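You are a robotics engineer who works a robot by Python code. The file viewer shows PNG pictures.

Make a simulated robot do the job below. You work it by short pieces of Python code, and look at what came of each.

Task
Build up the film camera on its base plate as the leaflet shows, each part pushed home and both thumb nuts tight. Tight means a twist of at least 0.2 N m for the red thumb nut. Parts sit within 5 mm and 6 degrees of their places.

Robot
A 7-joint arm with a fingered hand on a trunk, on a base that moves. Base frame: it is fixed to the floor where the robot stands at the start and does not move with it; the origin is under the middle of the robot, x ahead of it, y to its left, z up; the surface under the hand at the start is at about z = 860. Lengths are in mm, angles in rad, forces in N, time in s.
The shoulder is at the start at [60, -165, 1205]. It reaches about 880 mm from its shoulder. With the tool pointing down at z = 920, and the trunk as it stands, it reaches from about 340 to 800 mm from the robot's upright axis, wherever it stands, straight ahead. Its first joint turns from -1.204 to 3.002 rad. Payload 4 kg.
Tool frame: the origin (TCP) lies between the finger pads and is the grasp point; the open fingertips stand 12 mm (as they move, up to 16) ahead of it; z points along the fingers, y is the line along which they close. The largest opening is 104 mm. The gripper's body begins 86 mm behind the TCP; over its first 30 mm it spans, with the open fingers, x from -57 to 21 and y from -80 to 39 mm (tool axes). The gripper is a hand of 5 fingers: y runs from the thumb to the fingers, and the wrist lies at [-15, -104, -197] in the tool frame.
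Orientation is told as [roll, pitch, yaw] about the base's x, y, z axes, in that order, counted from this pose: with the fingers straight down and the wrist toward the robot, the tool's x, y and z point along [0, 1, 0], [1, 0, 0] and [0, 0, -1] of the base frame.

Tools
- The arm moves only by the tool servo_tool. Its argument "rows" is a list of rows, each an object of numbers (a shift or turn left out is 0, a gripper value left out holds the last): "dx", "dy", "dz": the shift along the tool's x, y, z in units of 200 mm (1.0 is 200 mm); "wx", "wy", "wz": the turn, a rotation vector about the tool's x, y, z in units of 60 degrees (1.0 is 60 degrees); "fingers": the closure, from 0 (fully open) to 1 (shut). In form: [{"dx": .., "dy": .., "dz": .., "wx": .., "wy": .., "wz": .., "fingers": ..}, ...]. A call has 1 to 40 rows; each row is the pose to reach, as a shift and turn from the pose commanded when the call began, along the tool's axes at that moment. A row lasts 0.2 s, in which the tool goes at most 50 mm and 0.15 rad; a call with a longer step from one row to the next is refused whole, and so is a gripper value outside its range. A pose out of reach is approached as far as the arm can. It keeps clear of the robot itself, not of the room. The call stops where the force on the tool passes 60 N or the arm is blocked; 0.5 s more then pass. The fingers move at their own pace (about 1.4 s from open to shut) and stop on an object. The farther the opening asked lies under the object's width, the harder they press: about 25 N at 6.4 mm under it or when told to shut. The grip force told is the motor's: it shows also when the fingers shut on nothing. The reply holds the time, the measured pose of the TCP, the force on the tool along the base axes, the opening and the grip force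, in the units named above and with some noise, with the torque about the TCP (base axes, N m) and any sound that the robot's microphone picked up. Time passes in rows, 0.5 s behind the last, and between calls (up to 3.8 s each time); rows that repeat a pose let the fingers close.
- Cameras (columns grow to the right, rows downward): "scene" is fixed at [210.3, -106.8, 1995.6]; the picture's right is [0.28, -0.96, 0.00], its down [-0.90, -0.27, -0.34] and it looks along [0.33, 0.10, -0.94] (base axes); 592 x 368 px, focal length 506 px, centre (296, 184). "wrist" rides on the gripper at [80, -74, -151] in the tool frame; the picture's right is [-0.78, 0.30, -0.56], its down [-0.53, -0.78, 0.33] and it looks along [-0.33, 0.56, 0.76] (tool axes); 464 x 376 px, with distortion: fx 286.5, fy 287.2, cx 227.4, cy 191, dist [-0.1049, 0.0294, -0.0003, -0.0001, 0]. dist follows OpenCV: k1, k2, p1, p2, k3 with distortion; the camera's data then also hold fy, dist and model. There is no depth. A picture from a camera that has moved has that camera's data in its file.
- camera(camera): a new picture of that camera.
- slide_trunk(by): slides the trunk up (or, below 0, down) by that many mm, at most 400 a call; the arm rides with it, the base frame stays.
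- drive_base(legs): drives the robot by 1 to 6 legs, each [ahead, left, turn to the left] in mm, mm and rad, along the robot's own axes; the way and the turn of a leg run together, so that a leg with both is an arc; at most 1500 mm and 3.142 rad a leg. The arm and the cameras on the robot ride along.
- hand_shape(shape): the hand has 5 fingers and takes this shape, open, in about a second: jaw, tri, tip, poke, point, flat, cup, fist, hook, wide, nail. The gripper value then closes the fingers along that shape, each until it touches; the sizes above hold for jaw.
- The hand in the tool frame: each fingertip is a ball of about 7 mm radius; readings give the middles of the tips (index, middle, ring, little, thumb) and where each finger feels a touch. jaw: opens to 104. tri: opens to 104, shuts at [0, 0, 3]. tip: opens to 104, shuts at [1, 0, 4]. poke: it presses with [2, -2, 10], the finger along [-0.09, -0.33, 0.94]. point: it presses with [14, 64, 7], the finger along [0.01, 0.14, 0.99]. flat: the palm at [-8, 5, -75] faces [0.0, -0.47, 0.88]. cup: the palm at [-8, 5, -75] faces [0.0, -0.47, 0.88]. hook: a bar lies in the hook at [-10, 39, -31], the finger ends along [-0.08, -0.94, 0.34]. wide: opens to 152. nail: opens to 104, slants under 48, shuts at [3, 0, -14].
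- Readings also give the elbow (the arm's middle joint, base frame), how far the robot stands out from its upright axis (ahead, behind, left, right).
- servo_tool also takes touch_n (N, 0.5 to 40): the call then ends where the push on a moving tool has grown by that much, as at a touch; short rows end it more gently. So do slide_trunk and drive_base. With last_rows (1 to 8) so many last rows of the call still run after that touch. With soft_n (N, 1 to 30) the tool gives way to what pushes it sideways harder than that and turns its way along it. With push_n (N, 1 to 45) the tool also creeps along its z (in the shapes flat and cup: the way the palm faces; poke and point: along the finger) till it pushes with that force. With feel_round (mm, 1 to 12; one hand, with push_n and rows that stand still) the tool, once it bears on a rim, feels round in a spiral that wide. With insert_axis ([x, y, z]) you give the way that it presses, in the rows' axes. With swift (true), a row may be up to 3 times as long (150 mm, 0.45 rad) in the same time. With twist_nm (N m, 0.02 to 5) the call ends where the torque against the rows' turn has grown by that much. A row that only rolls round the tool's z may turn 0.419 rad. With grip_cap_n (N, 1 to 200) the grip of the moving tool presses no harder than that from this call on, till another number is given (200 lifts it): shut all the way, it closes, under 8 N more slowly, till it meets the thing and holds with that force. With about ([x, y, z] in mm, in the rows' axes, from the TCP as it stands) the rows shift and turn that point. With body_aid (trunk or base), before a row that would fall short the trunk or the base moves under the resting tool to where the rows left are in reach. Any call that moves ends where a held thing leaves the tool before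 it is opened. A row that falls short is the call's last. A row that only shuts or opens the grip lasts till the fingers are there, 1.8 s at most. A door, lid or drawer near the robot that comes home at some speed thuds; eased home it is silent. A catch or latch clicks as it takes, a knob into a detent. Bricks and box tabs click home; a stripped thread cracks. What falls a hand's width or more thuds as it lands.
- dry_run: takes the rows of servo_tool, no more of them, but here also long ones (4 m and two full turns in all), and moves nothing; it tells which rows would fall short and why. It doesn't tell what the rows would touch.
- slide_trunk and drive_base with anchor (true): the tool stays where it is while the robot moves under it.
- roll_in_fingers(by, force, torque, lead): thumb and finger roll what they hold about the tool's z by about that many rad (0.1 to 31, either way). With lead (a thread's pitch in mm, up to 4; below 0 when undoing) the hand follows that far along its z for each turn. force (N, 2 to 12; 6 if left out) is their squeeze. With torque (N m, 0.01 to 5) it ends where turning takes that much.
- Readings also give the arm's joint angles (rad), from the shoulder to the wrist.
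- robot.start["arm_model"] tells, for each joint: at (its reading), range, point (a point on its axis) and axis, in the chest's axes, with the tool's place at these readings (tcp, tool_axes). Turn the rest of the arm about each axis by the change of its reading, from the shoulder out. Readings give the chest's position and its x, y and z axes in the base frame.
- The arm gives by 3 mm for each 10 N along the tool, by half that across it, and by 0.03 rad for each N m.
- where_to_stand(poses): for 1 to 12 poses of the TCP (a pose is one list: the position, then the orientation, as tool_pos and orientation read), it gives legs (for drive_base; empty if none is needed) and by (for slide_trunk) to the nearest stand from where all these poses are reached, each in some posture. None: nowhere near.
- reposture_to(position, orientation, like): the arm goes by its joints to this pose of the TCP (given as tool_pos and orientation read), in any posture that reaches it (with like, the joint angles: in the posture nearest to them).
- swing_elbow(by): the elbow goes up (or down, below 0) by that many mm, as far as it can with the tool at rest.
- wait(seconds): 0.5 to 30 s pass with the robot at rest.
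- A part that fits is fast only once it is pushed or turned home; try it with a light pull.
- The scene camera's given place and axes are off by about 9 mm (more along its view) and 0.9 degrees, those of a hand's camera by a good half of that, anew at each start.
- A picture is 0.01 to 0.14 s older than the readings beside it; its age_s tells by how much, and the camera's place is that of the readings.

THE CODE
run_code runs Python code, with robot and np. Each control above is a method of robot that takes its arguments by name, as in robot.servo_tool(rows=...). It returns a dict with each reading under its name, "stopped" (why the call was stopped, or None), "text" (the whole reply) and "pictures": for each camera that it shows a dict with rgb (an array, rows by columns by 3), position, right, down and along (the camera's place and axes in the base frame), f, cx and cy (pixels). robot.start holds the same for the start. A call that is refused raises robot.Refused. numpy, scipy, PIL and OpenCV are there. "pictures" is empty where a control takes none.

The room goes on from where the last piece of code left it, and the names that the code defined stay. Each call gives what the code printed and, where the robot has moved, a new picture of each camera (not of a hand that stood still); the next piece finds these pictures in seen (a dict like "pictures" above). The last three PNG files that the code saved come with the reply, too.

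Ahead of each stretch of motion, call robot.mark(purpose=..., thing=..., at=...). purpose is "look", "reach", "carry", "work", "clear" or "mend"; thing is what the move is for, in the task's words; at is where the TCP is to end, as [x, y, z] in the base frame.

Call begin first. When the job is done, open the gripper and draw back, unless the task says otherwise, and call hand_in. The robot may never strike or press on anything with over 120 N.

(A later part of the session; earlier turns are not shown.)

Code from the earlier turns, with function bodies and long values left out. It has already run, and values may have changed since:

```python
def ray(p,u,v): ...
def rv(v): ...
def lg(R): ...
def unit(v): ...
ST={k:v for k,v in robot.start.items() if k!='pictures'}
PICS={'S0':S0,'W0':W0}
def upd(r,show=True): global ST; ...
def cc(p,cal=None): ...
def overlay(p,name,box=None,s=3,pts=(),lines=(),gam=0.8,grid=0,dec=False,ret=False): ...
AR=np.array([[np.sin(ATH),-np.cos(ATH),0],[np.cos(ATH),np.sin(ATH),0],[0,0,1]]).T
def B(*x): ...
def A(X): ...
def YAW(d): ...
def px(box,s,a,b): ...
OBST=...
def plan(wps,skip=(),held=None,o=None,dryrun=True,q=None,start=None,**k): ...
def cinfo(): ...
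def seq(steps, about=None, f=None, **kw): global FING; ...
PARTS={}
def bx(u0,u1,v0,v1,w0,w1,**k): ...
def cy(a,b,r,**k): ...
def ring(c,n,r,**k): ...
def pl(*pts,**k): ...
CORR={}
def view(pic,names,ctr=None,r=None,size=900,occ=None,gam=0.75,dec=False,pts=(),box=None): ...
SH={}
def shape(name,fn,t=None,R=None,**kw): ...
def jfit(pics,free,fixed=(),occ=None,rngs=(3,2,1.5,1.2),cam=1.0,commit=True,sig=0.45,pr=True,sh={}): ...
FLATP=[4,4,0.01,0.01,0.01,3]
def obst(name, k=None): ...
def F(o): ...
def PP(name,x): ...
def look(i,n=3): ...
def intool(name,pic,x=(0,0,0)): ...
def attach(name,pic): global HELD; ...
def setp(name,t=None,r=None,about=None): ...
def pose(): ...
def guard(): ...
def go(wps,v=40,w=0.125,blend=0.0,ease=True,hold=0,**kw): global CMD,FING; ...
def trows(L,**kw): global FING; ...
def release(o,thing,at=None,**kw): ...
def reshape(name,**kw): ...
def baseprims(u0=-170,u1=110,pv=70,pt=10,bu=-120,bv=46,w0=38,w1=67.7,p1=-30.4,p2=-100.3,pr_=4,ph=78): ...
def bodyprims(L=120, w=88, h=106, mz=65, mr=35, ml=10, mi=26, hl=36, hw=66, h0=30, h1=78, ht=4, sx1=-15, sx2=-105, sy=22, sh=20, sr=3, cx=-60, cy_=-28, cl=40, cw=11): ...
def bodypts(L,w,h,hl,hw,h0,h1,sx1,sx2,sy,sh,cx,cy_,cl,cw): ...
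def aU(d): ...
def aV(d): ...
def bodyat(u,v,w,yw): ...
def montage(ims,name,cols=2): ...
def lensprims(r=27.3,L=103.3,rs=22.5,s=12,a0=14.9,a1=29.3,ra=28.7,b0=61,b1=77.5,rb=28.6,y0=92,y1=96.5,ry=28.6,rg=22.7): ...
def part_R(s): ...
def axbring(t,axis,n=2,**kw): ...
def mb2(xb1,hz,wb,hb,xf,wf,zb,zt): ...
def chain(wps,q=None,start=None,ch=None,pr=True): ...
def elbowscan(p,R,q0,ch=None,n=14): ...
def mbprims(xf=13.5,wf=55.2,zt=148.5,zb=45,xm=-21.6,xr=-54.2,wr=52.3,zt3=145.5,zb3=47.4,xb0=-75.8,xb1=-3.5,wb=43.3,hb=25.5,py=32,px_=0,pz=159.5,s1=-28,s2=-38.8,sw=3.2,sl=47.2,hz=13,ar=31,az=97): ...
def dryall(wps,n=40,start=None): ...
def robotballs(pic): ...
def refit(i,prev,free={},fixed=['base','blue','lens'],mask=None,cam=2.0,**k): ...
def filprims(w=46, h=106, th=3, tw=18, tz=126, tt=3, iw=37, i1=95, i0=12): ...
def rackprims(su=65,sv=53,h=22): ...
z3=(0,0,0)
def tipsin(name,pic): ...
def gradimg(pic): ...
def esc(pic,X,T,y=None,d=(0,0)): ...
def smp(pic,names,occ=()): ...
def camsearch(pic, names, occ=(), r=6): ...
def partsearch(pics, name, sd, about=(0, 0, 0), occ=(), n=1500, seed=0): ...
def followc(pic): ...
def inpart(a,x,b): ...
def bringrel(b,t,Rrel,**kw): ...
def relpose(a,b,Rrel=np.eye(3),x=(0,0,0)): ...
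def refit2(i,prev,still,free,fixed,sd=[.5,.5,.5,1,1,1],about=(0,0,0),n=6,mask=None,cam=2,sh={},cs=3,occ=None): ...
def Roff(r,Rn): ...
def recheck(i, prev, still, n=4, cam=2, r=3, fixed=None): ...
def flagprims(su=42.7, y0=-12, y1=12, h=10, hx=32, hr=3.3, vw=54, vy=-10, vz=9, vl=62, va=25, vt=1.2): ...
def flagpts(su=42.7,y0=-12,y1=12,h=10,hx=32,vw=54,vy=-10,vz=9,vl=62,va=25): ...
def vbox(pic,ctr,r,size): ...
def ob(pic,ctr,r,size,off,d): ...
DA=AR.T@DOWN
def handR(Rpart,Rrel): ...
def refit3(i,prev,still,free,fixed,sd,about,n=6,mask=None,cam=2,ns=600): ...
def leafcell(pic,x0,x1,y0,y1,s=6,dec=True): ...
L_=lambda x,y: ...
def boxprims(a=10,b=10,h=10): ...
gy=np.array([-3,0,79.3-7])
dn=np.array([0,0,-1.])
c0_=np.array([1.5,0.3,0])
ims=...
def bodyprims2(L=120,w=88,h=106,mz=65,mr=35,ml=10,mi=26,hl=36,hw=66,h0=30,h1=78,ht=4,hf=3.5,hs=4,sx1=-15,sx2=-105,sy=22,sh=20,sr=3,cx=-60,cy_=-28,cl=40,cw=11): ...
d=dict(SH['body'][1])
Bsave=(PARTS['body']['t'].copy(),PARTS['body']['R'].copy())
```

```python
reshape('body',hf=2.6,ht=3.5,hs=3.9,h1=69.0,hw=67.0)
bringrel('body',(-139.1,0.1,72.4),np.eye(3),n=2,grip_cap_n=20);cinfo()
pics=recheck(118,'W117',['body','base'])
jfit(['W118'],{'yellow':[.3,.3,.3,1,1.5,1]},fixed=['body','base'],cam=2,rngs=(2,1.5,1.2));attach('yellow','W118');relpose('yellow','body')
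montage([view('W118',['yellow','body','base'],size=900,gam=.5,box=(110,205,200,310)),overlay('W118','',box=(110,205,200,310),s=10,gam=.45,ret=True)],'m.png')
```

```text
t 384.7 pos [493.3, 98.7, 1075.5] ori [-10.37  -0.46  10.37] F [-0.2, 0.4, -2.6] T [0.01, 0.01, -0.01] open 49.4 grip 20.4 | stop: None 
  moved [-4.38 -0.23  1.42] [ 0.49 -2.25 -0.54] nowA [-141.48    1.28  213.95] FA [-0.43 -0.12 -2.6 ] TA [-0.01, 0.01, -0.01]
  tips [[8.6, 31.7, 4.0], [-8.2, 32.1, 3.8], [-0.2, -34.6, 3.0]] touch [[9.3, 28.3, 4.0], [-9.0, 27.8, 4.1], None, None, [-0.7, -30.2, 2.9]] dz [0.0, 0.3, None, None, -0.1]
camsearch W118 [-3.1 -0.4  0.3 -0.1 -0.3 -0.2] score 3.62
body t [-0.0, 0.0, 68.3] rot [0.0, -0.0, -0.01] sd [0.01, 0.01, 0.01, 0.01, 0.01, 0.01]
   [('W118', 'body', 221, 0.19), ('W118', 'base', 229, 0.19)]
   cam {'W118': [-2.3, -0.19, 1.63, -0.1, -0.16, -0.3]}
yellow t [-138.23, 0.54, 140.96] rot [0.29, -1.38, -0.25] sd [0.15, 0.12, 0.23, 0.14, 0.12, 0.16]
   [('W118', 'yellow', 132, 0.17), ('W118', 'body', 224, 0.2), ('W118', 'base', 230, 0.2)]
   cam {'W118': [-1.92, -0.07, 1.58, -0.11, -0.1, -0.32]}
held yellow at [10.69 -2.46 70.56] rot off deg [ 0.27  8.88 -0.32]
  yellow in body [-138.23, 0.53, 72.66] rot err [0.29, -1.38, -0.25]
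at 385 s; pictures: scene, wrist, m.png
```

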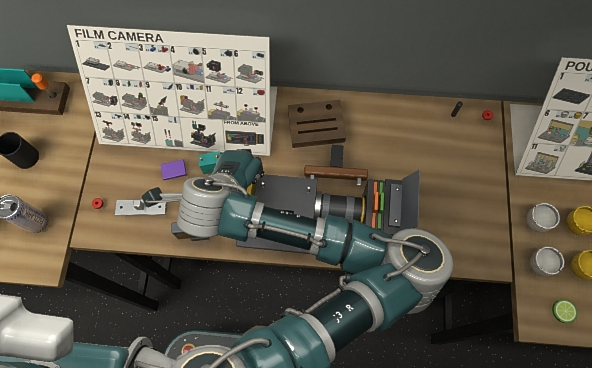

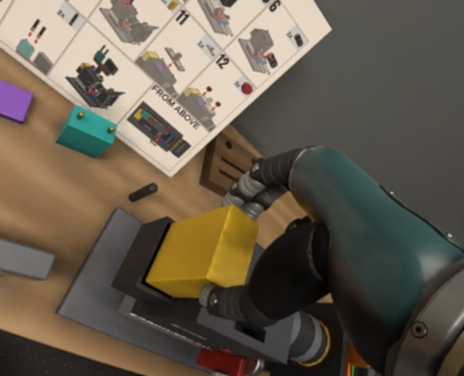

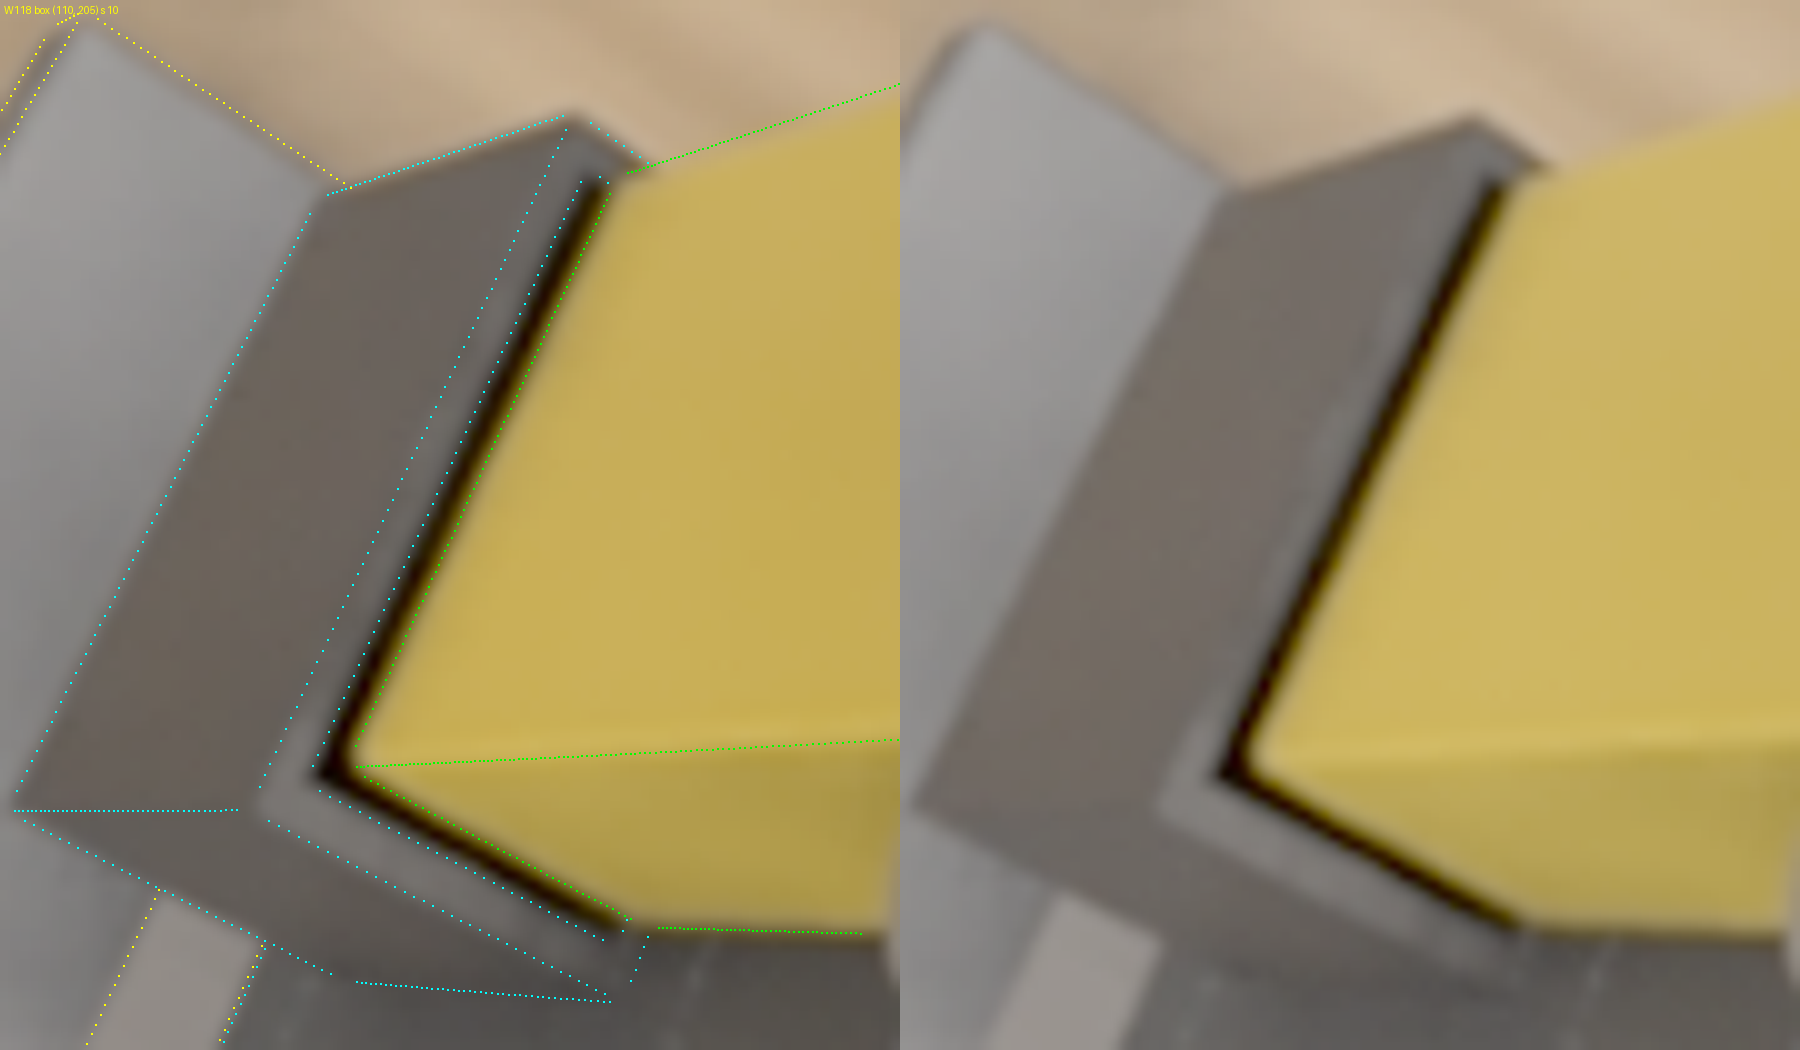

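```python
c0_=np.array([-0.3,-0.4,0]);r_=(-0.25,1.1,0.2)
seq([(c0_+dn*s,r_) for s in (0.5,2,3.5,5,6.5,8,11,15,20,25,30,36)],about=PARTS['yellow']['t'],touch_n=7);cinfo()
if not ST['stopped']:
    seq([(dn*s,z3) for s in (3,6,8,10,12,14,16,18,20,22)],touch_n=12);cinfo();print(ST.get('heard'))
pics=recheck(119,'W118',['body','base'])
jfit(['W119'],{'yellow':[.3,.3,.3,1,1.5,1]},fixed=['body','base'],cam=2,rngs=(2,1.5,1.2));attach('yellow','W119');relpose('yellow','body')
montage([view('W119',['yellow','body','base'],size=900,gam=.5,box=(70,150,300,350)),overlay('W119','',box=(110,205,200,310),s=8,gam=.45,ret=True)],'m.png')
```

```text
t 386.3 pos [493.6, 98.4, 1076.1] ori [-9.28 -0.4  10.43] F [-0.6, 1.1, 1.1] T [-0.02, -0.04, -0.03] open 49.3 grip 19.8 | stop: stopped in row 5: the force on the tool changed by as much as was asked; the commanded pose now lies on the row's line, as far along as the tool got {'stopped in row 5': "the force on the tool changed by as much as was asked; the commanded pose now lies on the row's line, as far along as the tool got"}
  moved [ 1.42 -0.28 -0.3 ] [-0.12  1.11 -0.02] nowA [-140.06    0.99  213.65] FA [-1.2  -0.38  1.1 ] TA [0.04, -0.03, -0.03]
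  tips [[8.6, 31.7, 4.0], [-8.2, 32.1, 3.8], [-0.2, -34.6, 3.0]] touch [[9.2, 28.1, 3.8], [-8.2, 26.5, 3.8], None, None, [0.6, -29.7, 2.6]] dz [-0.2, 0.0, None, None, -0.4]
camsearch W119 [-1.7 -0.5  1.6 -0.1 -0.1 -0.3] score 3.65
body t [-0.0, 0.0, 68.3] rot [0.0, -0.0, -0.01] sd [0.01, 0.01, 0.01, 0.01, 0.01, 0.01]
   [('W119', 'body', 222, 0.21), ('W119', 'base', 233, 0.19)]
   cam {'W119': [-2.18, -0.31, 2.26, -0.12, -0.17, -0.35]}
yellow t [-137.46, 0.41, 140.05] rot [0.23, -0.91, -0.34] sd [0.15, 0.12, 0.23, 0.13, 0.11, 0.16]
   [('W119', 'yellow', 132, 0.13), ('W119', 'body', 223, 0.23), ('W119', 'base', 233, 0.19)]
   cam {'W119': [-1.91, -0.24, 2.21, -0.13, -0.13, -0.35]}
held yellow at [ 9.77 -2.44 70.63] rot off deg [ 0.22  8.21 -0.22]
  yellow in body [-137.46, 0.38, 71.75] rot err [0.23, -0.91, -0.33]
at 386 s; pictures: scene, wrist, m.png
```

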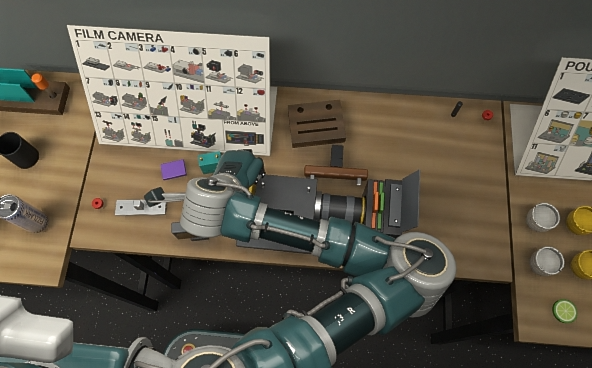

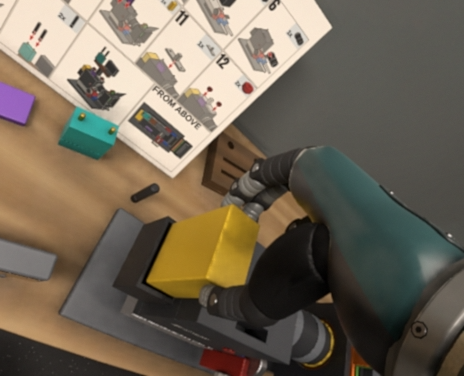

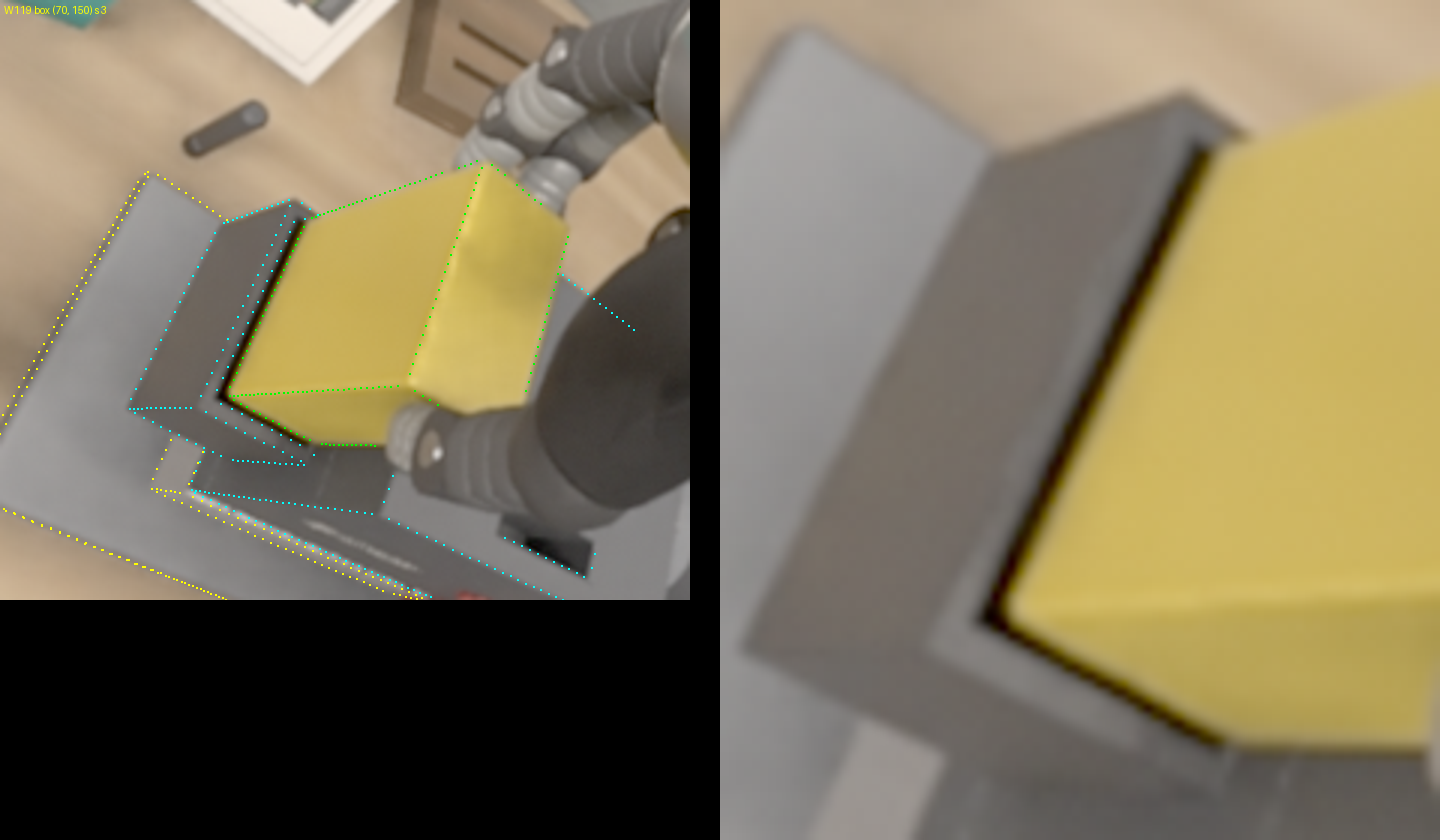

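```python
r_=(-0.2,0.6,0.3)
seq([((0,0,1.8),z3),((-1.7,-0.4,1.8),r_)],about=PARTS['yellow']['t'])
pics=recheck(120,'W119',['body','base'])
jfit(['W120'],{'yellow':[.3,.3,.3,1,1.5,1]},fixed=['body','base'],cam=2,rngs=(2,1.5,1.2));attach('yellow','W120');relpose('yellow','body')
montage([overlay(n,'',box=(110,205,200,310),s=7,gam=.45,ret=True) for n in('W116','W119','W120')],'m.png',3)
```

```text
t 387.1 pos [493.1, 99.5, 1076.9] ori [-8.65 -0.29 10.89] F [-0.7, -0.2, -1.9] T [0.0, -0.05, -0.01] open 49.3 grip 20.3 | stop: None 
  moved [-0.25  0.88  1.05] [-0.24  0.57  0.55] nowA [-140.31    1.87  214.7 ] FA [ 0.06 -0.73 -1.9 ] TA [0.05, -0.01, -0.01]
camsearch W120 [-0.8  0.5  2.9 -0.1 -0.1 -0.4] score 3.63
body t [-0.0, 0.0, 68.3] rot [0.01, -0.0, -0.02] sd [0.01, 0.01, 0.01, 0.01, 0.01, 0.01]
   [('W120', 'body', 223, 0.2), ('W120', 'base', 226, 0.22)]
   cam {'W120': [-1.82, 0.65, 1.9, -0.2, -0.29, -0.25]}
yellow t [-139.32, 0.16, 140.95] rot [-0.01, 0.3, -0.09] sd [0.15, 0.12, 0.24, 0.14, 0.12, 0.17]
   [('W120', 'yellow', 134, 0.2), ('W120', 'body', 223, 0.2), ('W120', 'base', 225, 0.22)]
   cam {'W120': [-1.93, 0.71, 1.68, -0.2, -0.32, -0.25]}
held yellow at [10.17 -2.42 70.98] rot off deg [ 0.31  8.66 -0.02]
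  yellow in body [-139.32, 0.13, 72.65] rot err [-0.02, 0.3, -0.07]
at 387 s; pictures: scene, wrist, m.png
```

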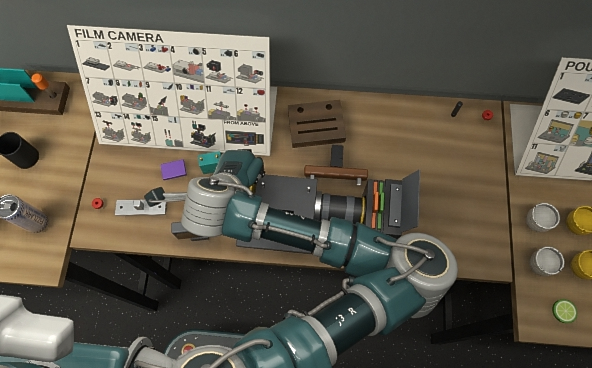

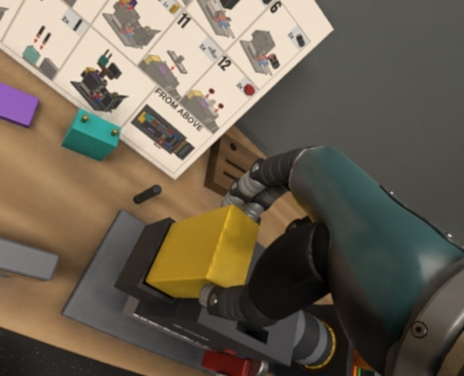

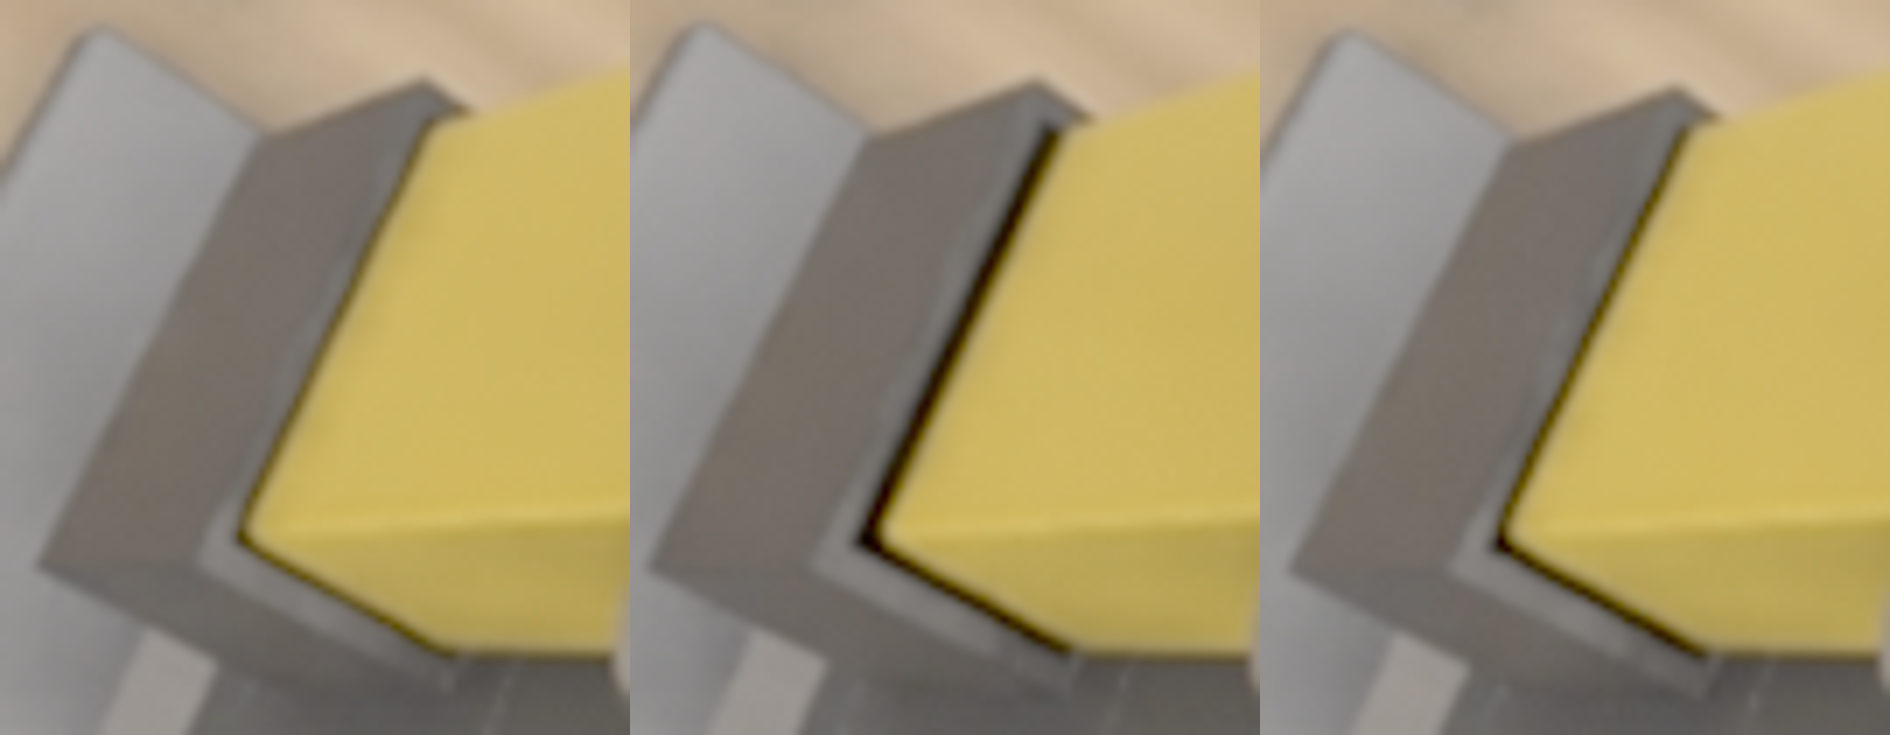

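```python
c0_=np.array([0,-0.3,0])
seq([(c0_+dn*s,z3) for s in (1,2.5,4,5.5,7,9,12,16,21,26,31,36)],touch_n=7);cinfo()
if not ST['stopped']:
    seq([(dn*s,z3) for s in (3,6,8,10,12,14,16,18,20,22)],touch_n=12);cinfo();print(ST.get('heard'))
pics=recheck(121,'W120',['body','base'])
jfit(['W121'],{'yellow':[.3,.3,.3,1,1.5,1]},fixed=['body','base'],cam=2,rngs=(2,1.5,1.2));attach('yellow','W121');relpose('yellow','body')
montage([view('W121',['yellow','body','base'],size=900,gam=.5,box=(70,150,300,350)),overlay('W121','',box=(110,205,200,310),s=8,gam=.45,ret=True)],'m.png')
```

```text
t 389.8 pos [492.4, 99.2, 1040.8] ori [-8.65 -0.17 10.89] F [-1.4, 0.2, -0.5] T [0.0, 0.05, -0.01] open 49.5 grip 20.0 | stop: None 
  moved [ -0.48  -1.59 -36.84] [-0.04  0.05  0.04] nowA [-140.79    0.29  177.86] FA [-0.47 -1.33 -0.5 ] TA [-0.05, 0.01, -0.01]
  tips [[8.6, 31.7, 4.0], [-8.2, 32.1, 3.8], [-0.2, -34.6, 3.0]] touch [[9.1, 26.9, 3.8], [-9.6, 26.7, 4.8], None, None, [-0.8, -31.3, 3.5]] dz [-0.2, 1.0, None, None, 0.5]
t 391.8 pos [492.7, 99.1, 1032.2] ori [-8.54 -0.34 11.  ] F [-2.3, 0.3, 2.6] T [0.01, 0.0, -0.02] open 48.9 grip 19.9 | stop: stopped in row 7: the force on the tool changed by as much as was asked; the commanded pose now lies on the row's line, as far along as the tool got {'stopped in row 7': "the force on the tool changed by as much as was asked; the commanded pose now lies on the row's line, as far along as the tool got"}
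  moved [ 0.57 -0.02 -8.56] [0.3  0.25 0.07] nowA [-140.22    0.26  169.3 ] FA [-0.74 -2.2   2.6 ] TA [0.0, 0.01, -0.02]
  tips [[8.6, 30.1, 4.2], [-8.2, 32.1, 3.8], [0.5, -35.7, 3.3]] touch [[9.4, 27.5, 4.3], [-9.1, 27.0, 3.5], None, None, [0.3, -31.4, 3.8]] dz [0.1, -0.3, None, None, 0.5]
None
camsearch W121 [-1.8 -0.4  1.5 -0.2 -0.3 -0.3] score 3.57
body t [-0.0, 0.01, 68.3] rot [0.01, -0.0, -0.02] sd [0.01, 0.01, 0.01, 0.01, 0.01, 0.01]
   [('W121', 'body', 202, 0.18), ('W121', 'base', 228, 0.17)]
   cam {'W121': [-1.1, -0.63, 1.37, -0.18, -0.2, -0.22]}
yellow t [-139.46, -0.23, 96.33] rot [0.42, 0.1, -0.01] sd [0.26, 0.26, 0.23, 0.22, 0.21, 0.22]
   [('W121', 'yellow', 66, 0.18), ('W121', 'body', 202, 0.19), ('W121', 'base', 228, 0.17)]
   cam {'W121': [-1.19, -0.69, 1.46, -0.18, -0.21, -0.21]}
held yellow at [ 9.7  -2.72 70.67] rot off deg [ 0.11  8.26 -0.02]
  yellow in body [-139.46, -0.27, 28.03] rot err [0.42, 0.1, 0.01]
at 392 s; pictures: scene, wrist, m.png
```

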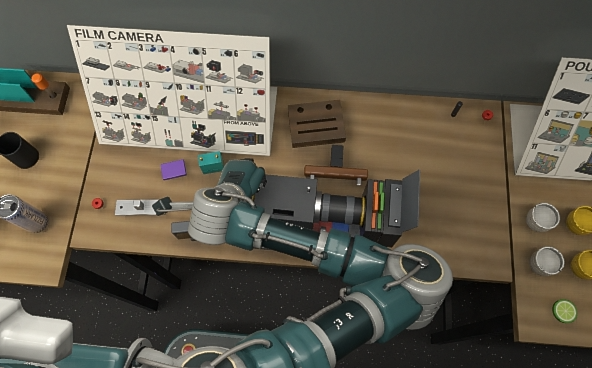

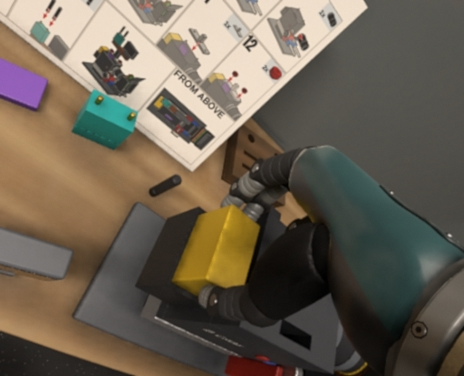

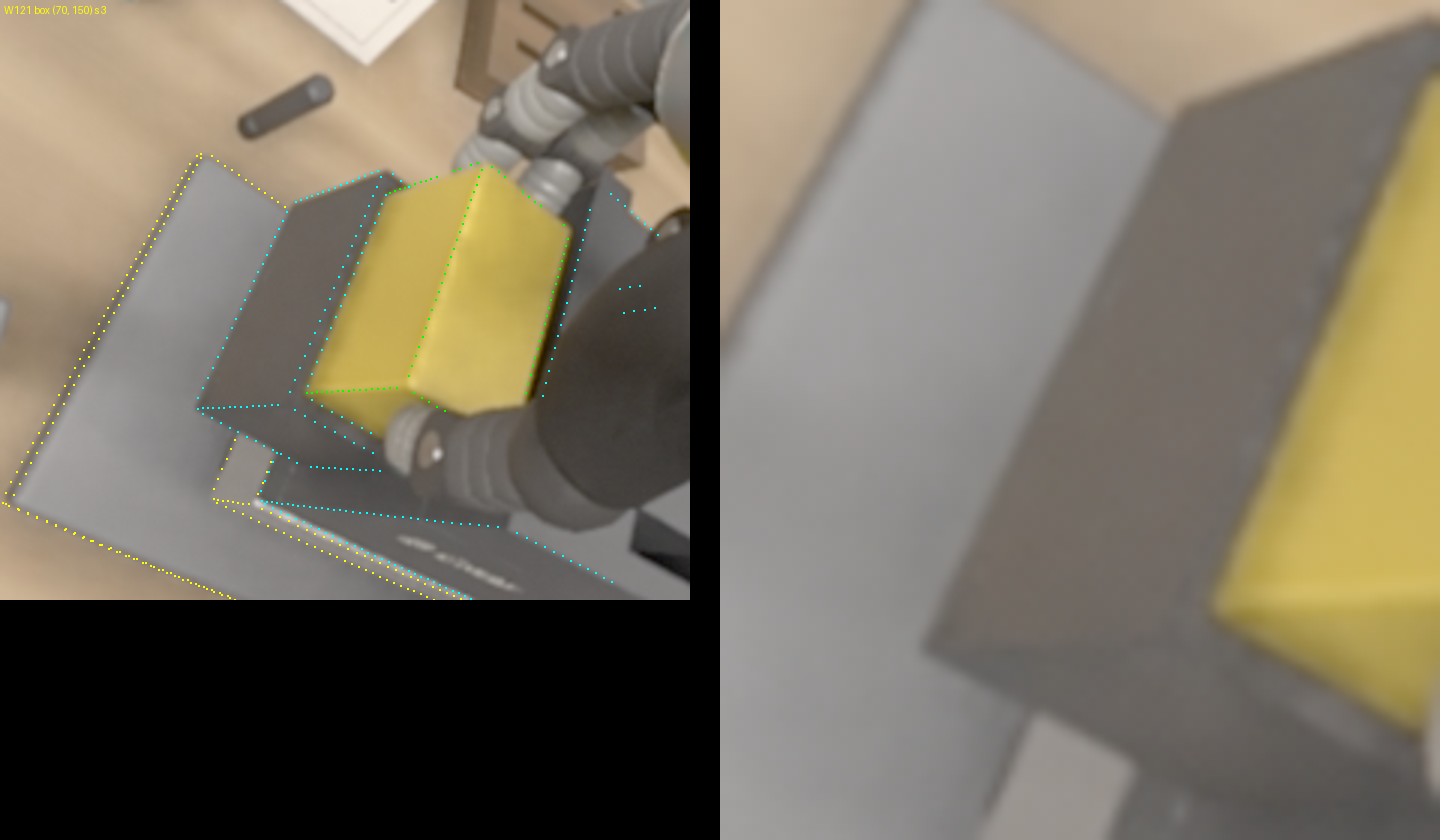

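```python
def invfix(pic,X):
    y=CORR.get(pic,np.zeros(6));o=A(cc(pic)['position']);return o+rv(np.radians(y[3:])).T@(X-y[:3]-o)
def raypic(pic,u,v):
    o,d=ray(cc(pic),u,v);a=invfix(pic,A(o));b=invfix(pic,A(o+d*100));return a,unit(b-a)
def onpart(pic,u,v,t,R,axis,val):
    o,d=raypic(pic,u,v);o=(o-t)@R;d=d@R;return o+d*(val-o[axis])/d[axis]
tb=np.array([-0.91,-2.85,69.91]);Rb=rv(np.radians([0.02,0.06,-0.31]))
for ab in((582,378),(358,238),(470,308)): print(np.round(onpart('W64',*px((50,150),7,*ab),tb,Rb,1,29.6),1))
print(np.round(onpart('W64',*px((50,150),7,400,712),tb,Rb,0,-122.4),1),np.round(onpart('W64',*px((50,150),7,582,378),tb,Rb,0,-122.4),1))
print('top corners',np.round(onpart('W64',*px((50,150),7,702,268),tb,Rb,2,68.7),1),np.round(onpart('W64',*px((50,150),7,441,102),tb,Rb,2,68.7),1))
```

```text
[-122.5   29.6   25.6]
[-154.8   29.6   26.4]
[-139.    29.6   26.1]
[-122.4  -19.5   31.3] [-122.4   30.1   24.6]
top corners [-122.6   29.3   68.7] [-155.4   29.2   68.7]
at 392 s; pictures: none, as the robot has not moved
```

```python
setp('yellow',[-139,0,94.3],[0,0,0]);obst('yellow');obst('body');print([k for k in OBST if k.startswith('body')])
jfit(['W112','W113','W34','W105','S111'],{'card':FLATP},sh={'card':dict(a=1,b=1,h=1)},rngs=(2,1.5,1.2));obst('card')
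gc=np.array([-27.4+8.5,0,0])
Rc_up=aV(90)   # card's -x end up, width along y
Rcf=YAW(-90)@Rc_up;print(np.round(Rcf,2))
sh0=ST['shape'];ST['shape']='tip'
p,R=pose()
for lean in (20,30,45):
    Rrel=aV(-lean);Rg=handR(PARTS['card']['R'],Rrel);tip=B(PP('card',gc+[0,0,7.3]));pg=tip-Rg@[0.5,0,3.3]
    print('LEAN',lean,np.round(AR.T@Rg,2).tolist())
    ps,qs=plan([(p+[0,0,30],R),(B(-300,70,150),Rg),(pg+[0,0,30],Rg),(pg,Rg)],o=54,skip=['yellow#0','card#0','table','body#0'],dryrun=False)
    for yw in (-90,90):
        Rcf=YAW(yw)@Rc_up;Rf=handR(Rcf,Rrel);pf=B(-59.3,-30.7,192);dR=lg(Rf@Rg.T);print(' yaw',yw,'turn',np.degrees(np.linalg.norm(dR)).round(),np.round(AR.T@Rf,2).tolist())
        plan([(pg+[0,0,60],Rg),(B(-220,20,250),rv(.5*dR)@Rg),(pf+[0,0,60],Rf),(pf,Rf)],q=qs[-1],start=(pg,Rg),o=38,skip=['card#0','table'])
ST['shape']=sh0
```

```text
['body#0', 'body#1', 'body#3', 'body#5', 'body#6']
card t [-345.55, 99.23, -0.0] rot [0.0, 0.0, 19.4] sd [0.51, 0.56, 0.01, 0.01, 0.01, 0.18]
  shape card {'a': (27.4, 0.1), 'b': (19.8, 0.1), 'h': (8.1, 0.1)}
   [('W112', 'card', 84, 0.1), ('W113', 'card', 93, 0.07), ('W34', 'card', 78, 0.13), ('W105', 'card', 35, 0.08), ('S111', 'card', 36, 0.18)]
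   cam {'W112': [0.37, 0.16, -0.41, -0.07, -0.04, -0.07], 'W113': [-0.38, 0.28, 0.2, 0.08, 0.12, 0.09], 'W34': [-0.21, -0.95, -0.12, -0.13, 0.11, 0.06], 'W105': [-0.09, -0.17, -0.18, -0.08, 0.06, -0.0], 'S111': [-1.53, -0.37, -1.06, 0.0, -0.0, -0.0]}
[[ 0.  1.  0.]
 [-0.  0. -1.]
 [-1.  0.  0.]]
LEAN 20 [[-0.89, -0.33, 0.32], [-0.31, 0.94, 0.11], [-0.34, 0.0, -0.94]]
rows 11 err 0.0 q [0.87, 0.1, -1.62, 1.34, 0.15, -1.29, 1.1] margin [1.95, 0.51, 0.94, 0.19, 2.46, 0.34, 1.7] elbowA [ -83.84 -105.67  293.76]
clear: [('leaflet', 21, 'row10', 's0'), ('body#6', 23, 'row0', 's6'), ('topplate', 23, 'row10', 's13'), ('body#3', 32, 'row0', 's0'), ('post', 44, 'row10', 's15')]
 yaw -90 turn 132.0 [[-0.0, 1.0, -0.0], [0.34, 0.0, 0.94], [0.94, 0.0, -0.34]]
rows 23 err 0.0 q [-0.22, 0.64, -0.76, 2.28, -1.03, -1.65, 2.86] margin [0.93, 0.52, 0.96, 0.06, 1.84, 0.11, 0.14] elbowA [  94.69 -410.87  237.85]
clear: [('body#0', 6, 'row22', 's12'), ('body#1', 29, 'row22', 's1'), ('yellow#0', 31, 'row22', 's13'), ('leaflet', 33, 'row0', 's0'), ('body#5', 36, 'row22', 's0')]
 yaw 90 turn 110.0 [[-0.0, -1.0, -0.0], [-0.34, 0.0, -0.94], [0.94, 0.0, -0.34]]
rows 20 err 15.3 q [1.02, 0.69, -1.4, 0.94, 2.36, -1.99, -0.83] margin [1.88, 0.52, 0.96, 0.64, 0.5, 0.02, 1.92] elbowA [ 103.15 -128.04  374.33]
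clear: [('body#0', -17, 'row19', 's10'), ('body#5', 0, 'row19', 's15'), ('body#6', 3, 'row18', 's7'), ('yellow#0', 26, 'row19', 's7'), ('body#1', 27, 'row19', 's13')]
LEAN 30 [[-0.82, -0.33, 0.47], [-0.29, 0.94, 0.17], [-0.5, 0.0, -0.87]]
rows 11 err 0.0 q [0.88, 0.01, -1.69, 1.25, 0.11, -1.41, 1.07] margin [1.92, 0.41, 0.87, 0.19, 2.47, 0.26, 1.7] elbowA [-116.5  -104.17  295.88]
clear: [('leaflet', 21, 'row10', 's0'), ('topplate', 22, 'row10', 's13'), ('body#6', 23, 'row0', 's6'), ('body#3', 32, 'row0', 's0'), ('post', 36, 'row10', 's15')]
 yaw -90 turn 132.0 [[-0.0, 1.0, -0.0], [0.5, 0.0, 0.87], [0.87, 0.0, -0.5]]
rows 23 err 28.5 q [-0.33, 0.45, -0.54, 2.35, -0.95, -1.55, 2.52] margin [0.82, 0.42, 0.89, 0.02, 1.92, 0.02, 0.48] elbowA [  40.71 -448.04  215.26]
clear: [('body#0', 6, 'row22', 's12'), ('body#1', 30, 'row22', 's1'), ('yellow#0', 32, 'row22', 's13'), ('leaflet', 33, 'row0', 's0'), ('topplate', 36, 'row0', 's13')]
 yaw 90 turn 110.0 [[-0.0, -1.0, -0.0], [-0.5, 0.0, -0.87], [0.87, 0.0, -0.5]]
rows 20 err 0.0 q [0.96, 0.77, -1.23, 1.11, 2.22, -1.91, -0.83] margin [1.85, 0.42, 0.89, 0.57, 0.6, 0.08, 1.95] elbowA [ 123.92 -148.23  373.07]
clear: [('body#0', -5, 'row19', 's10'), ('body#6', 3, 'row19', 's7'), ('body#5', 9, 'row19', 's14'), ('body#1', 29, 'row19', 's13'), ('yellow#0', 30, 'row19', 's7')]
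LEAN 45 [[-0.67, -0.33, 0.67], [-0.23, 0.94, 0.23], [-0.71, 0.0, -0.71]]
rows 13 err 0.0 q [0.86, -0.15, -1.8, 1.04, 0.05, -1.54, 1.01] margin [1.89, 0.25, 0.77, 0.19, 2.47, 0.12, 1.7] elbowA [-168.62 -113.77  295.31]
clear: [('topplate', 20, 'row12', 's13'), ('leaflet', 21, 'row12', 's1'), ('post', 22, 'row12', 's16'), ('body#6', 22, 'row0', 's6'), ('body#3', 31, 'row0', 's0')]
 yaw -90 turn 132.0 [[-0.0, 1.0, -0.0], [0.71, 0.0, 0.71], [0.71, 0.0, -0.71]]
rows 23 err 63.0 q [-0.35, 0.04, -0.28, 2.41, -0.88, -1.49, 1.92] margin [0.8, 0.27, 0.79, 0.02, 1.86, 0.02, 1.08] elbowA [ -87.96 -463.14  189.11]
clear: [('body#0', 5, 'row22', 's12'), ('body#1', 31, 'row22', 's0'), ('leaflet', 33, 'row0', 's0'), ('post', 33, 'row0', 's15'), ('topplate', 33, 'row0', 's13')]
 yaw 90 turn 110.0 [[-0.0, -1.0, -0.0], [-0.71, 0.0, -0.71], [0.71, 0.0, -0.71]]
rows 20 err 0.0 q [0.95, 0.9, -1.19, 1.35, 2.14, -1.73, -0.9] margin [1.82, 0.27, 0.79, 0.47, 0.68, 0.25, 2.01] elbowA [ 155.36 -173.67  390.29]
clear: [('body#6', 5, 'row19', 's7'), ('body#0', 5, 'row19', 's12'), ('body#5', 17, 'row19', 's14'), ('body#1', 31, 'row19', 's12'), ('yellow#0', 32, 'row19', 's1')]
at 392 s; pictures: none, as the robot has not moved
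```

```python
lean=47;Rrel=aV(-lean);Rg=handR(PARTS['card']['R'],Rrel);tip=B(PP('card',gc+[0,0,7.3]));pg=tip-Rg@[0.5,0,3.3]
p,R=pose();dR=lg(Rg@R.T)
wp=[(p+[0,0,35],R,F(72),16),(B(-215,30,205),rv(.3*dR)@R,F(80)),(B(-340,70,115),rv(.9*dR)@R,F(90)),(pg+AR@[0,-8,40],Rg,F(90))]
ps,qs=plan(wp,blend=2,skip=['yellow#0','body#0'],o=104)
print(np.round(np.array(qs)[::2],2))
```

```text
rows 15 err 0.0 q [0.95, -0.13, -1.83, 1.19, 0.13, -1.66, 1.01] margin [1.9, 0.27, 0.73, 0.16, 2.44, 0.13, 1.69] elbowA [-162.17  -95.42  316.01]
clear: [('body#6', 14, 'row0', 's11'), ('leaflet', 24, 'row14', 's0'), ('body#3', 31, 'row0', 's0'), ('table', 33, 'row14', 's0'), ('topplate', 35, 'row14', 's17')]
every row is in reach

[[ 0.86  0.9  -1.36  2.31  0.35 -1.58  1.31]
 [ 0.89  0.9  -1.35  2.33  0.39 -1.6   1.3 ]
 [ 0.92  0.9  -1.34  2.35  0.43 -1.63  1.3 ]
 [ 1.    0.71 -1.4   2.27  0.4  -1.78  1.25]
 [ 1.06  0.42 -1.55  2.04  0.31 -1.88  1.18]
 [ 1.07  0.16 -1.7   1.73  0.24 -1.86  1.1 ]
 [ 1.01 -0.05 -1.81  1.38  0.17 -1.75  1.03]
 [ 0.95 -0.13 -1.83  1.19  0.13 -1.66  1.01]]
at 392 s; pictures: scene, wrist
```

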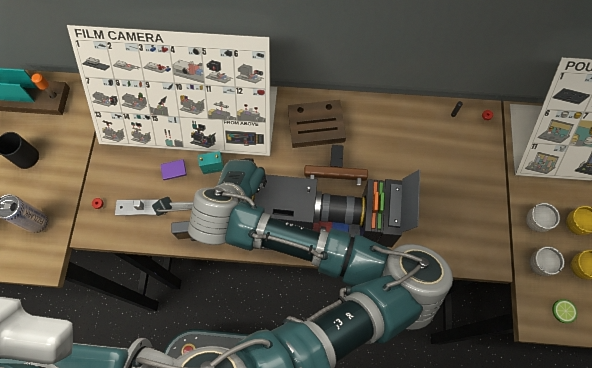

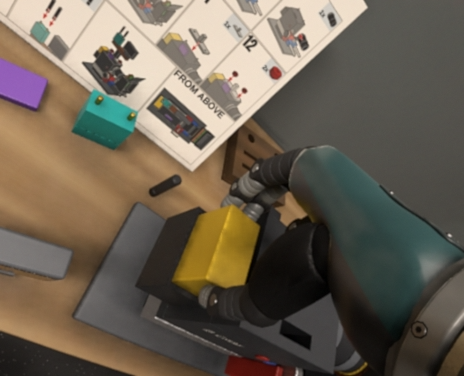

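```python
release(70,'battery',at=p+[0,0,35])
robot.mark(purpose='reach',thing='card',at=pg.round().tolist())
wp[0]=(p+[0,0,35],R,F(70),16)
go(wp,blend=2)
upd(robot.hand_shape(shape='tip'));FING=0.0
pics=look(122,5);camsearch('W122',['card'],r=4)
jfit(pics+['W112','W113','W34'],{'card':[1,1,.01,.01,.01,1]},sh={'card':dict(a=.5,b=.5,h=.7)},rngs=(2,1.5,1.2))
c_,Rt=intool('card','W122',gc+[0,0,7.3]);print(c_,np.degrees(lg(Rt@Rrel@DA)));p,R=pose();print('kin',(B(PP('card',gc+[0,0,7.3]))-p)@R)
montage([view('W122',['card'],size=1000,gam=.7),view('S122',['yellow','body'],ctr=[-130,0,150],r=110,size=800,gam=.6)],'m.png')
```

```text
t 393.3 pos [493.2, 99.1, 1030.8] ori [-8.54  0.17 10.6 ] F [-0.2, -0.6, 0.6] T [-0.02, 0.0, -0.01] open 71.2 grip 0.0 | stop: None 
  tips [[8.5, 42.1, 3.9], [-9.2, 42.4, 4.0], [-24.9, -7.2, -56.4], [-37.1, -8.1, -63.6], [-0.1, -43.1, 2.7]]
t 396.5 pos [531.6, 335.2, 912.7] ori [-47.1   -0.06  30.48] F [0.2, -0.4, 0.4] T [-0.03, -0.04, 0.01] open 90.3 grip 0.0 | stop: None 
  atA [-365.47   83.52   50.4 ] errA [-0.14 -0.75  0.48] [ 0.1   0.03 -0.12] FA [0.43 0.12 0.4 ] q [0.855, -0.11, -1.702, 1.196, -0.031, -1.681, 0.908]
t 397.4 pos [531.5, 335.1, 912.7] ori [-47.1   -0.06  30.48] F [-0.5, -0.1, -0.4] T [0.02, 0.01, -0.01] open 95.0 grip 0.1 | stop: None 
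camsearch W122 [-0.9  0.4 -1.   0.   0.   0. ] score 4.78
card t [-346.16, 99.04, -0.0] rot [0.0, 0.0, 19.4] sd [0.44, 0.48, 0.01, 0.01, 0.01, 0.16]
  shape card {'a': (27.5, 0.1), 'b': (19.8, 0.1), 'h': (8.3, 0.1)}
   [('W122', 'card', 107, 0.19), ('S122', 'card', 36, 0.23), ('W112', 'card', 84, 0.13), ('W113', 'card', 93, 0.08), ('W34', 'card', 78, 0.13)]
   cam {'W122': [-1.53, -0.97, -0.48, 0.08, -0.01, 0.07], 'S122': [-1.36, -0.4, -1.26, 0.0, -0.0, -0.0], 'W112': [0.62, 0.35, -0.66, -0.06, -0.11, -0.1], 'W113': [-0.08, 0.55, -0.12, 0.09, 0.06, 0.04], 'W34': [-0.0, -0.68, -0.3, -0.14, 0.07, 0.0]}
[29.44  9.07 32.69] [-0.11 -0.17 -0.22]
kin [28.46  8.32 32.67]
at 404 s; pictures: scene, wrist, m.png
```

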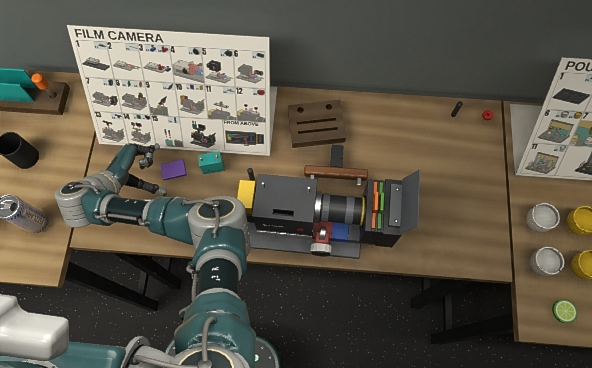

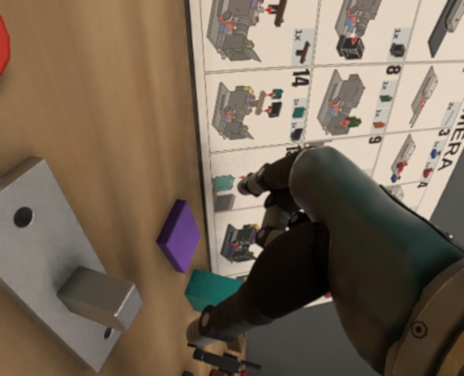

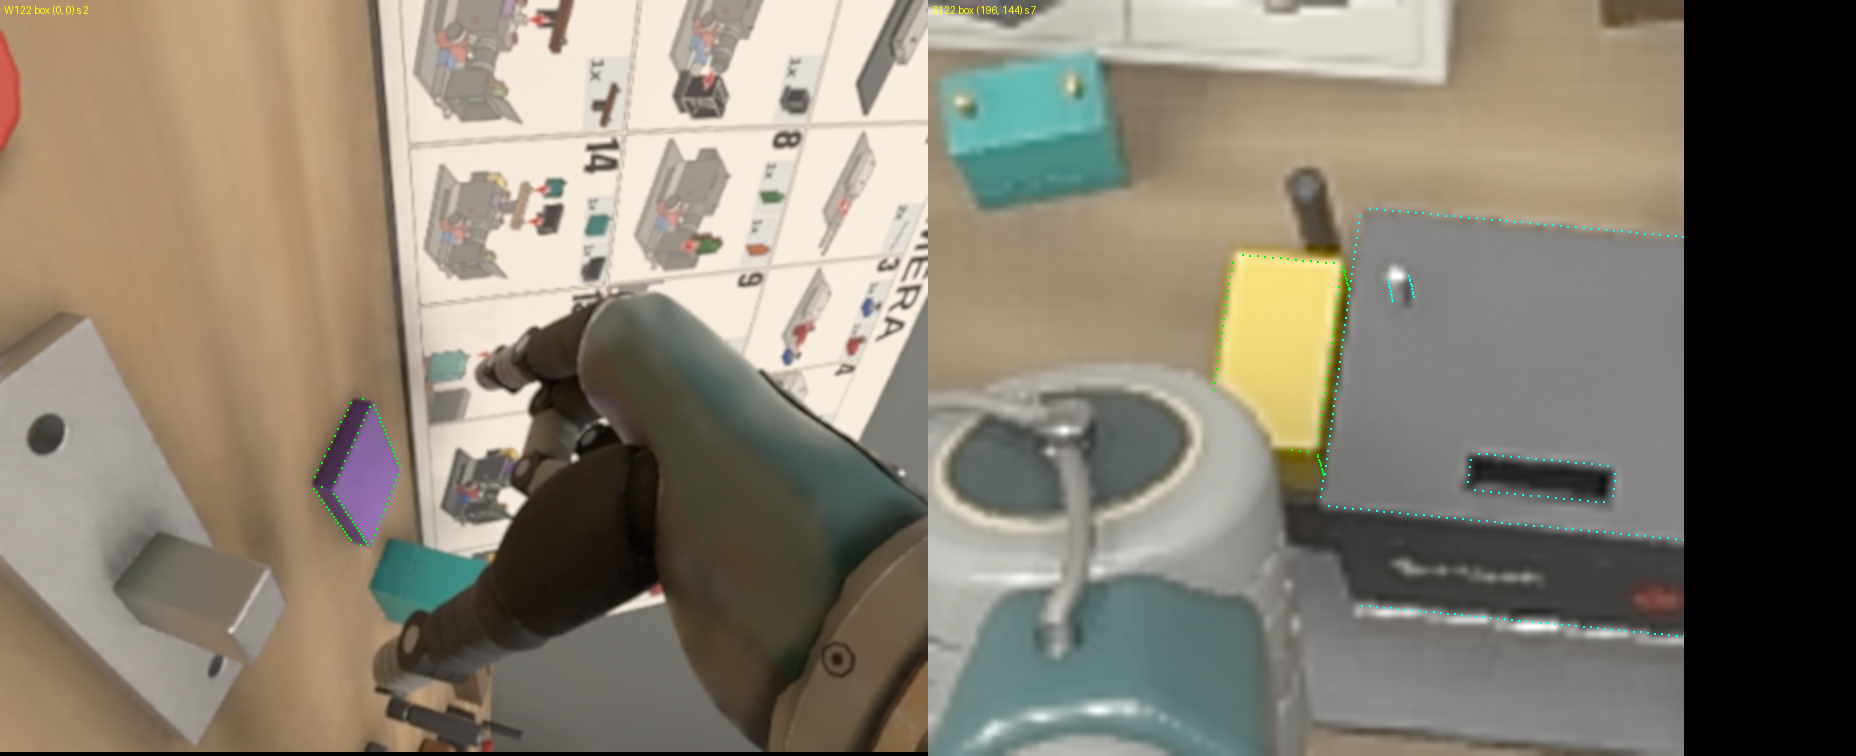

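```python
d=np.array([28.9,8.6,29.4]);dn_t=R.T@np.array([0,0,-1.]);hz=d-dn_t*(d@dn_t);dv=d@dn_t;print(dv,hz)
trows([(*(hz*min(1,s/25)+dn_t*s),F(o)) for s,o in((6,88),(14,74),(22,62),(29,56),(34,56),(dv-4,56),(dv-2,56),(dv,56),(dv+1.5,56),(dv+3,56))],touch_n=2);cinfo()
pics=look(123,4);CORR['W123']=CORR['W122'].copy();camsearch('W123',['card'],r=3)
jfit(pics[:1],{'card':[.01]*6},cam=1.5,rngs=(1.5,1.2));tipsin('card','W123');p,R=pose();print('kin',[np.round(A(p+R@np.array(ST['fingertips'][i])),1) for i in(0,4)])
montage([view('W123',['card'],size=1000,gam=.7)],'m.png')
```

```text
41.170749667822406 [-1.2   8.68  1.31]
t 409.4 pos [539.1, 339.4, 871.5] ori [-47.1    0.    30.48] F [0.0, -0.4, -0.3] T [-0.01, -0.01, -0.02] open 53.9 grip 0.1 | stop: stopped in row 10: the force on the tool changed by as much as was asked; the commanded pose now lies on the row's line, as far along as the tool got {'stopped in row 10': "the force on the tool changed by as much as was asked; the commanded pose now lies on the row's line, as far along as the tool got"}
  tips [[0.0, 34.3, 3.8], [-9.0, -4.2, -46.5], [-0.5, -35.9, 3.6]] touch [None, None, None, None, [3.0, -40.1, 12.1]] dz [None, None, None, None, 8.5]
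camsearch W123 [-2.  -0.8 -1.5  0.1 -0.   0.1] score 4.96
card t [-346.16, 99.04, -0.0] rot [0.0, -0.0, 19.4] sd [0.01, 0.01, 0.01, 0.01, 0.01, 0.01]
   [('W123', 'card', 83, 0.18)]
   cam {'W123': [-1.91, -1.13, -1.38, 0.14, -0.02, 0.01]}
tips in card [[-18.4, 34.3, 6.3], [-18.3, -35.9, 6.9]] touch [[-14.5, -40.1, -1.4]]
kin [array([-376.5,  125.2,    5.7]), array([-353.1,   59. ,    6.2])]
at 409 s; pictures: scene, wrist, m.png
```

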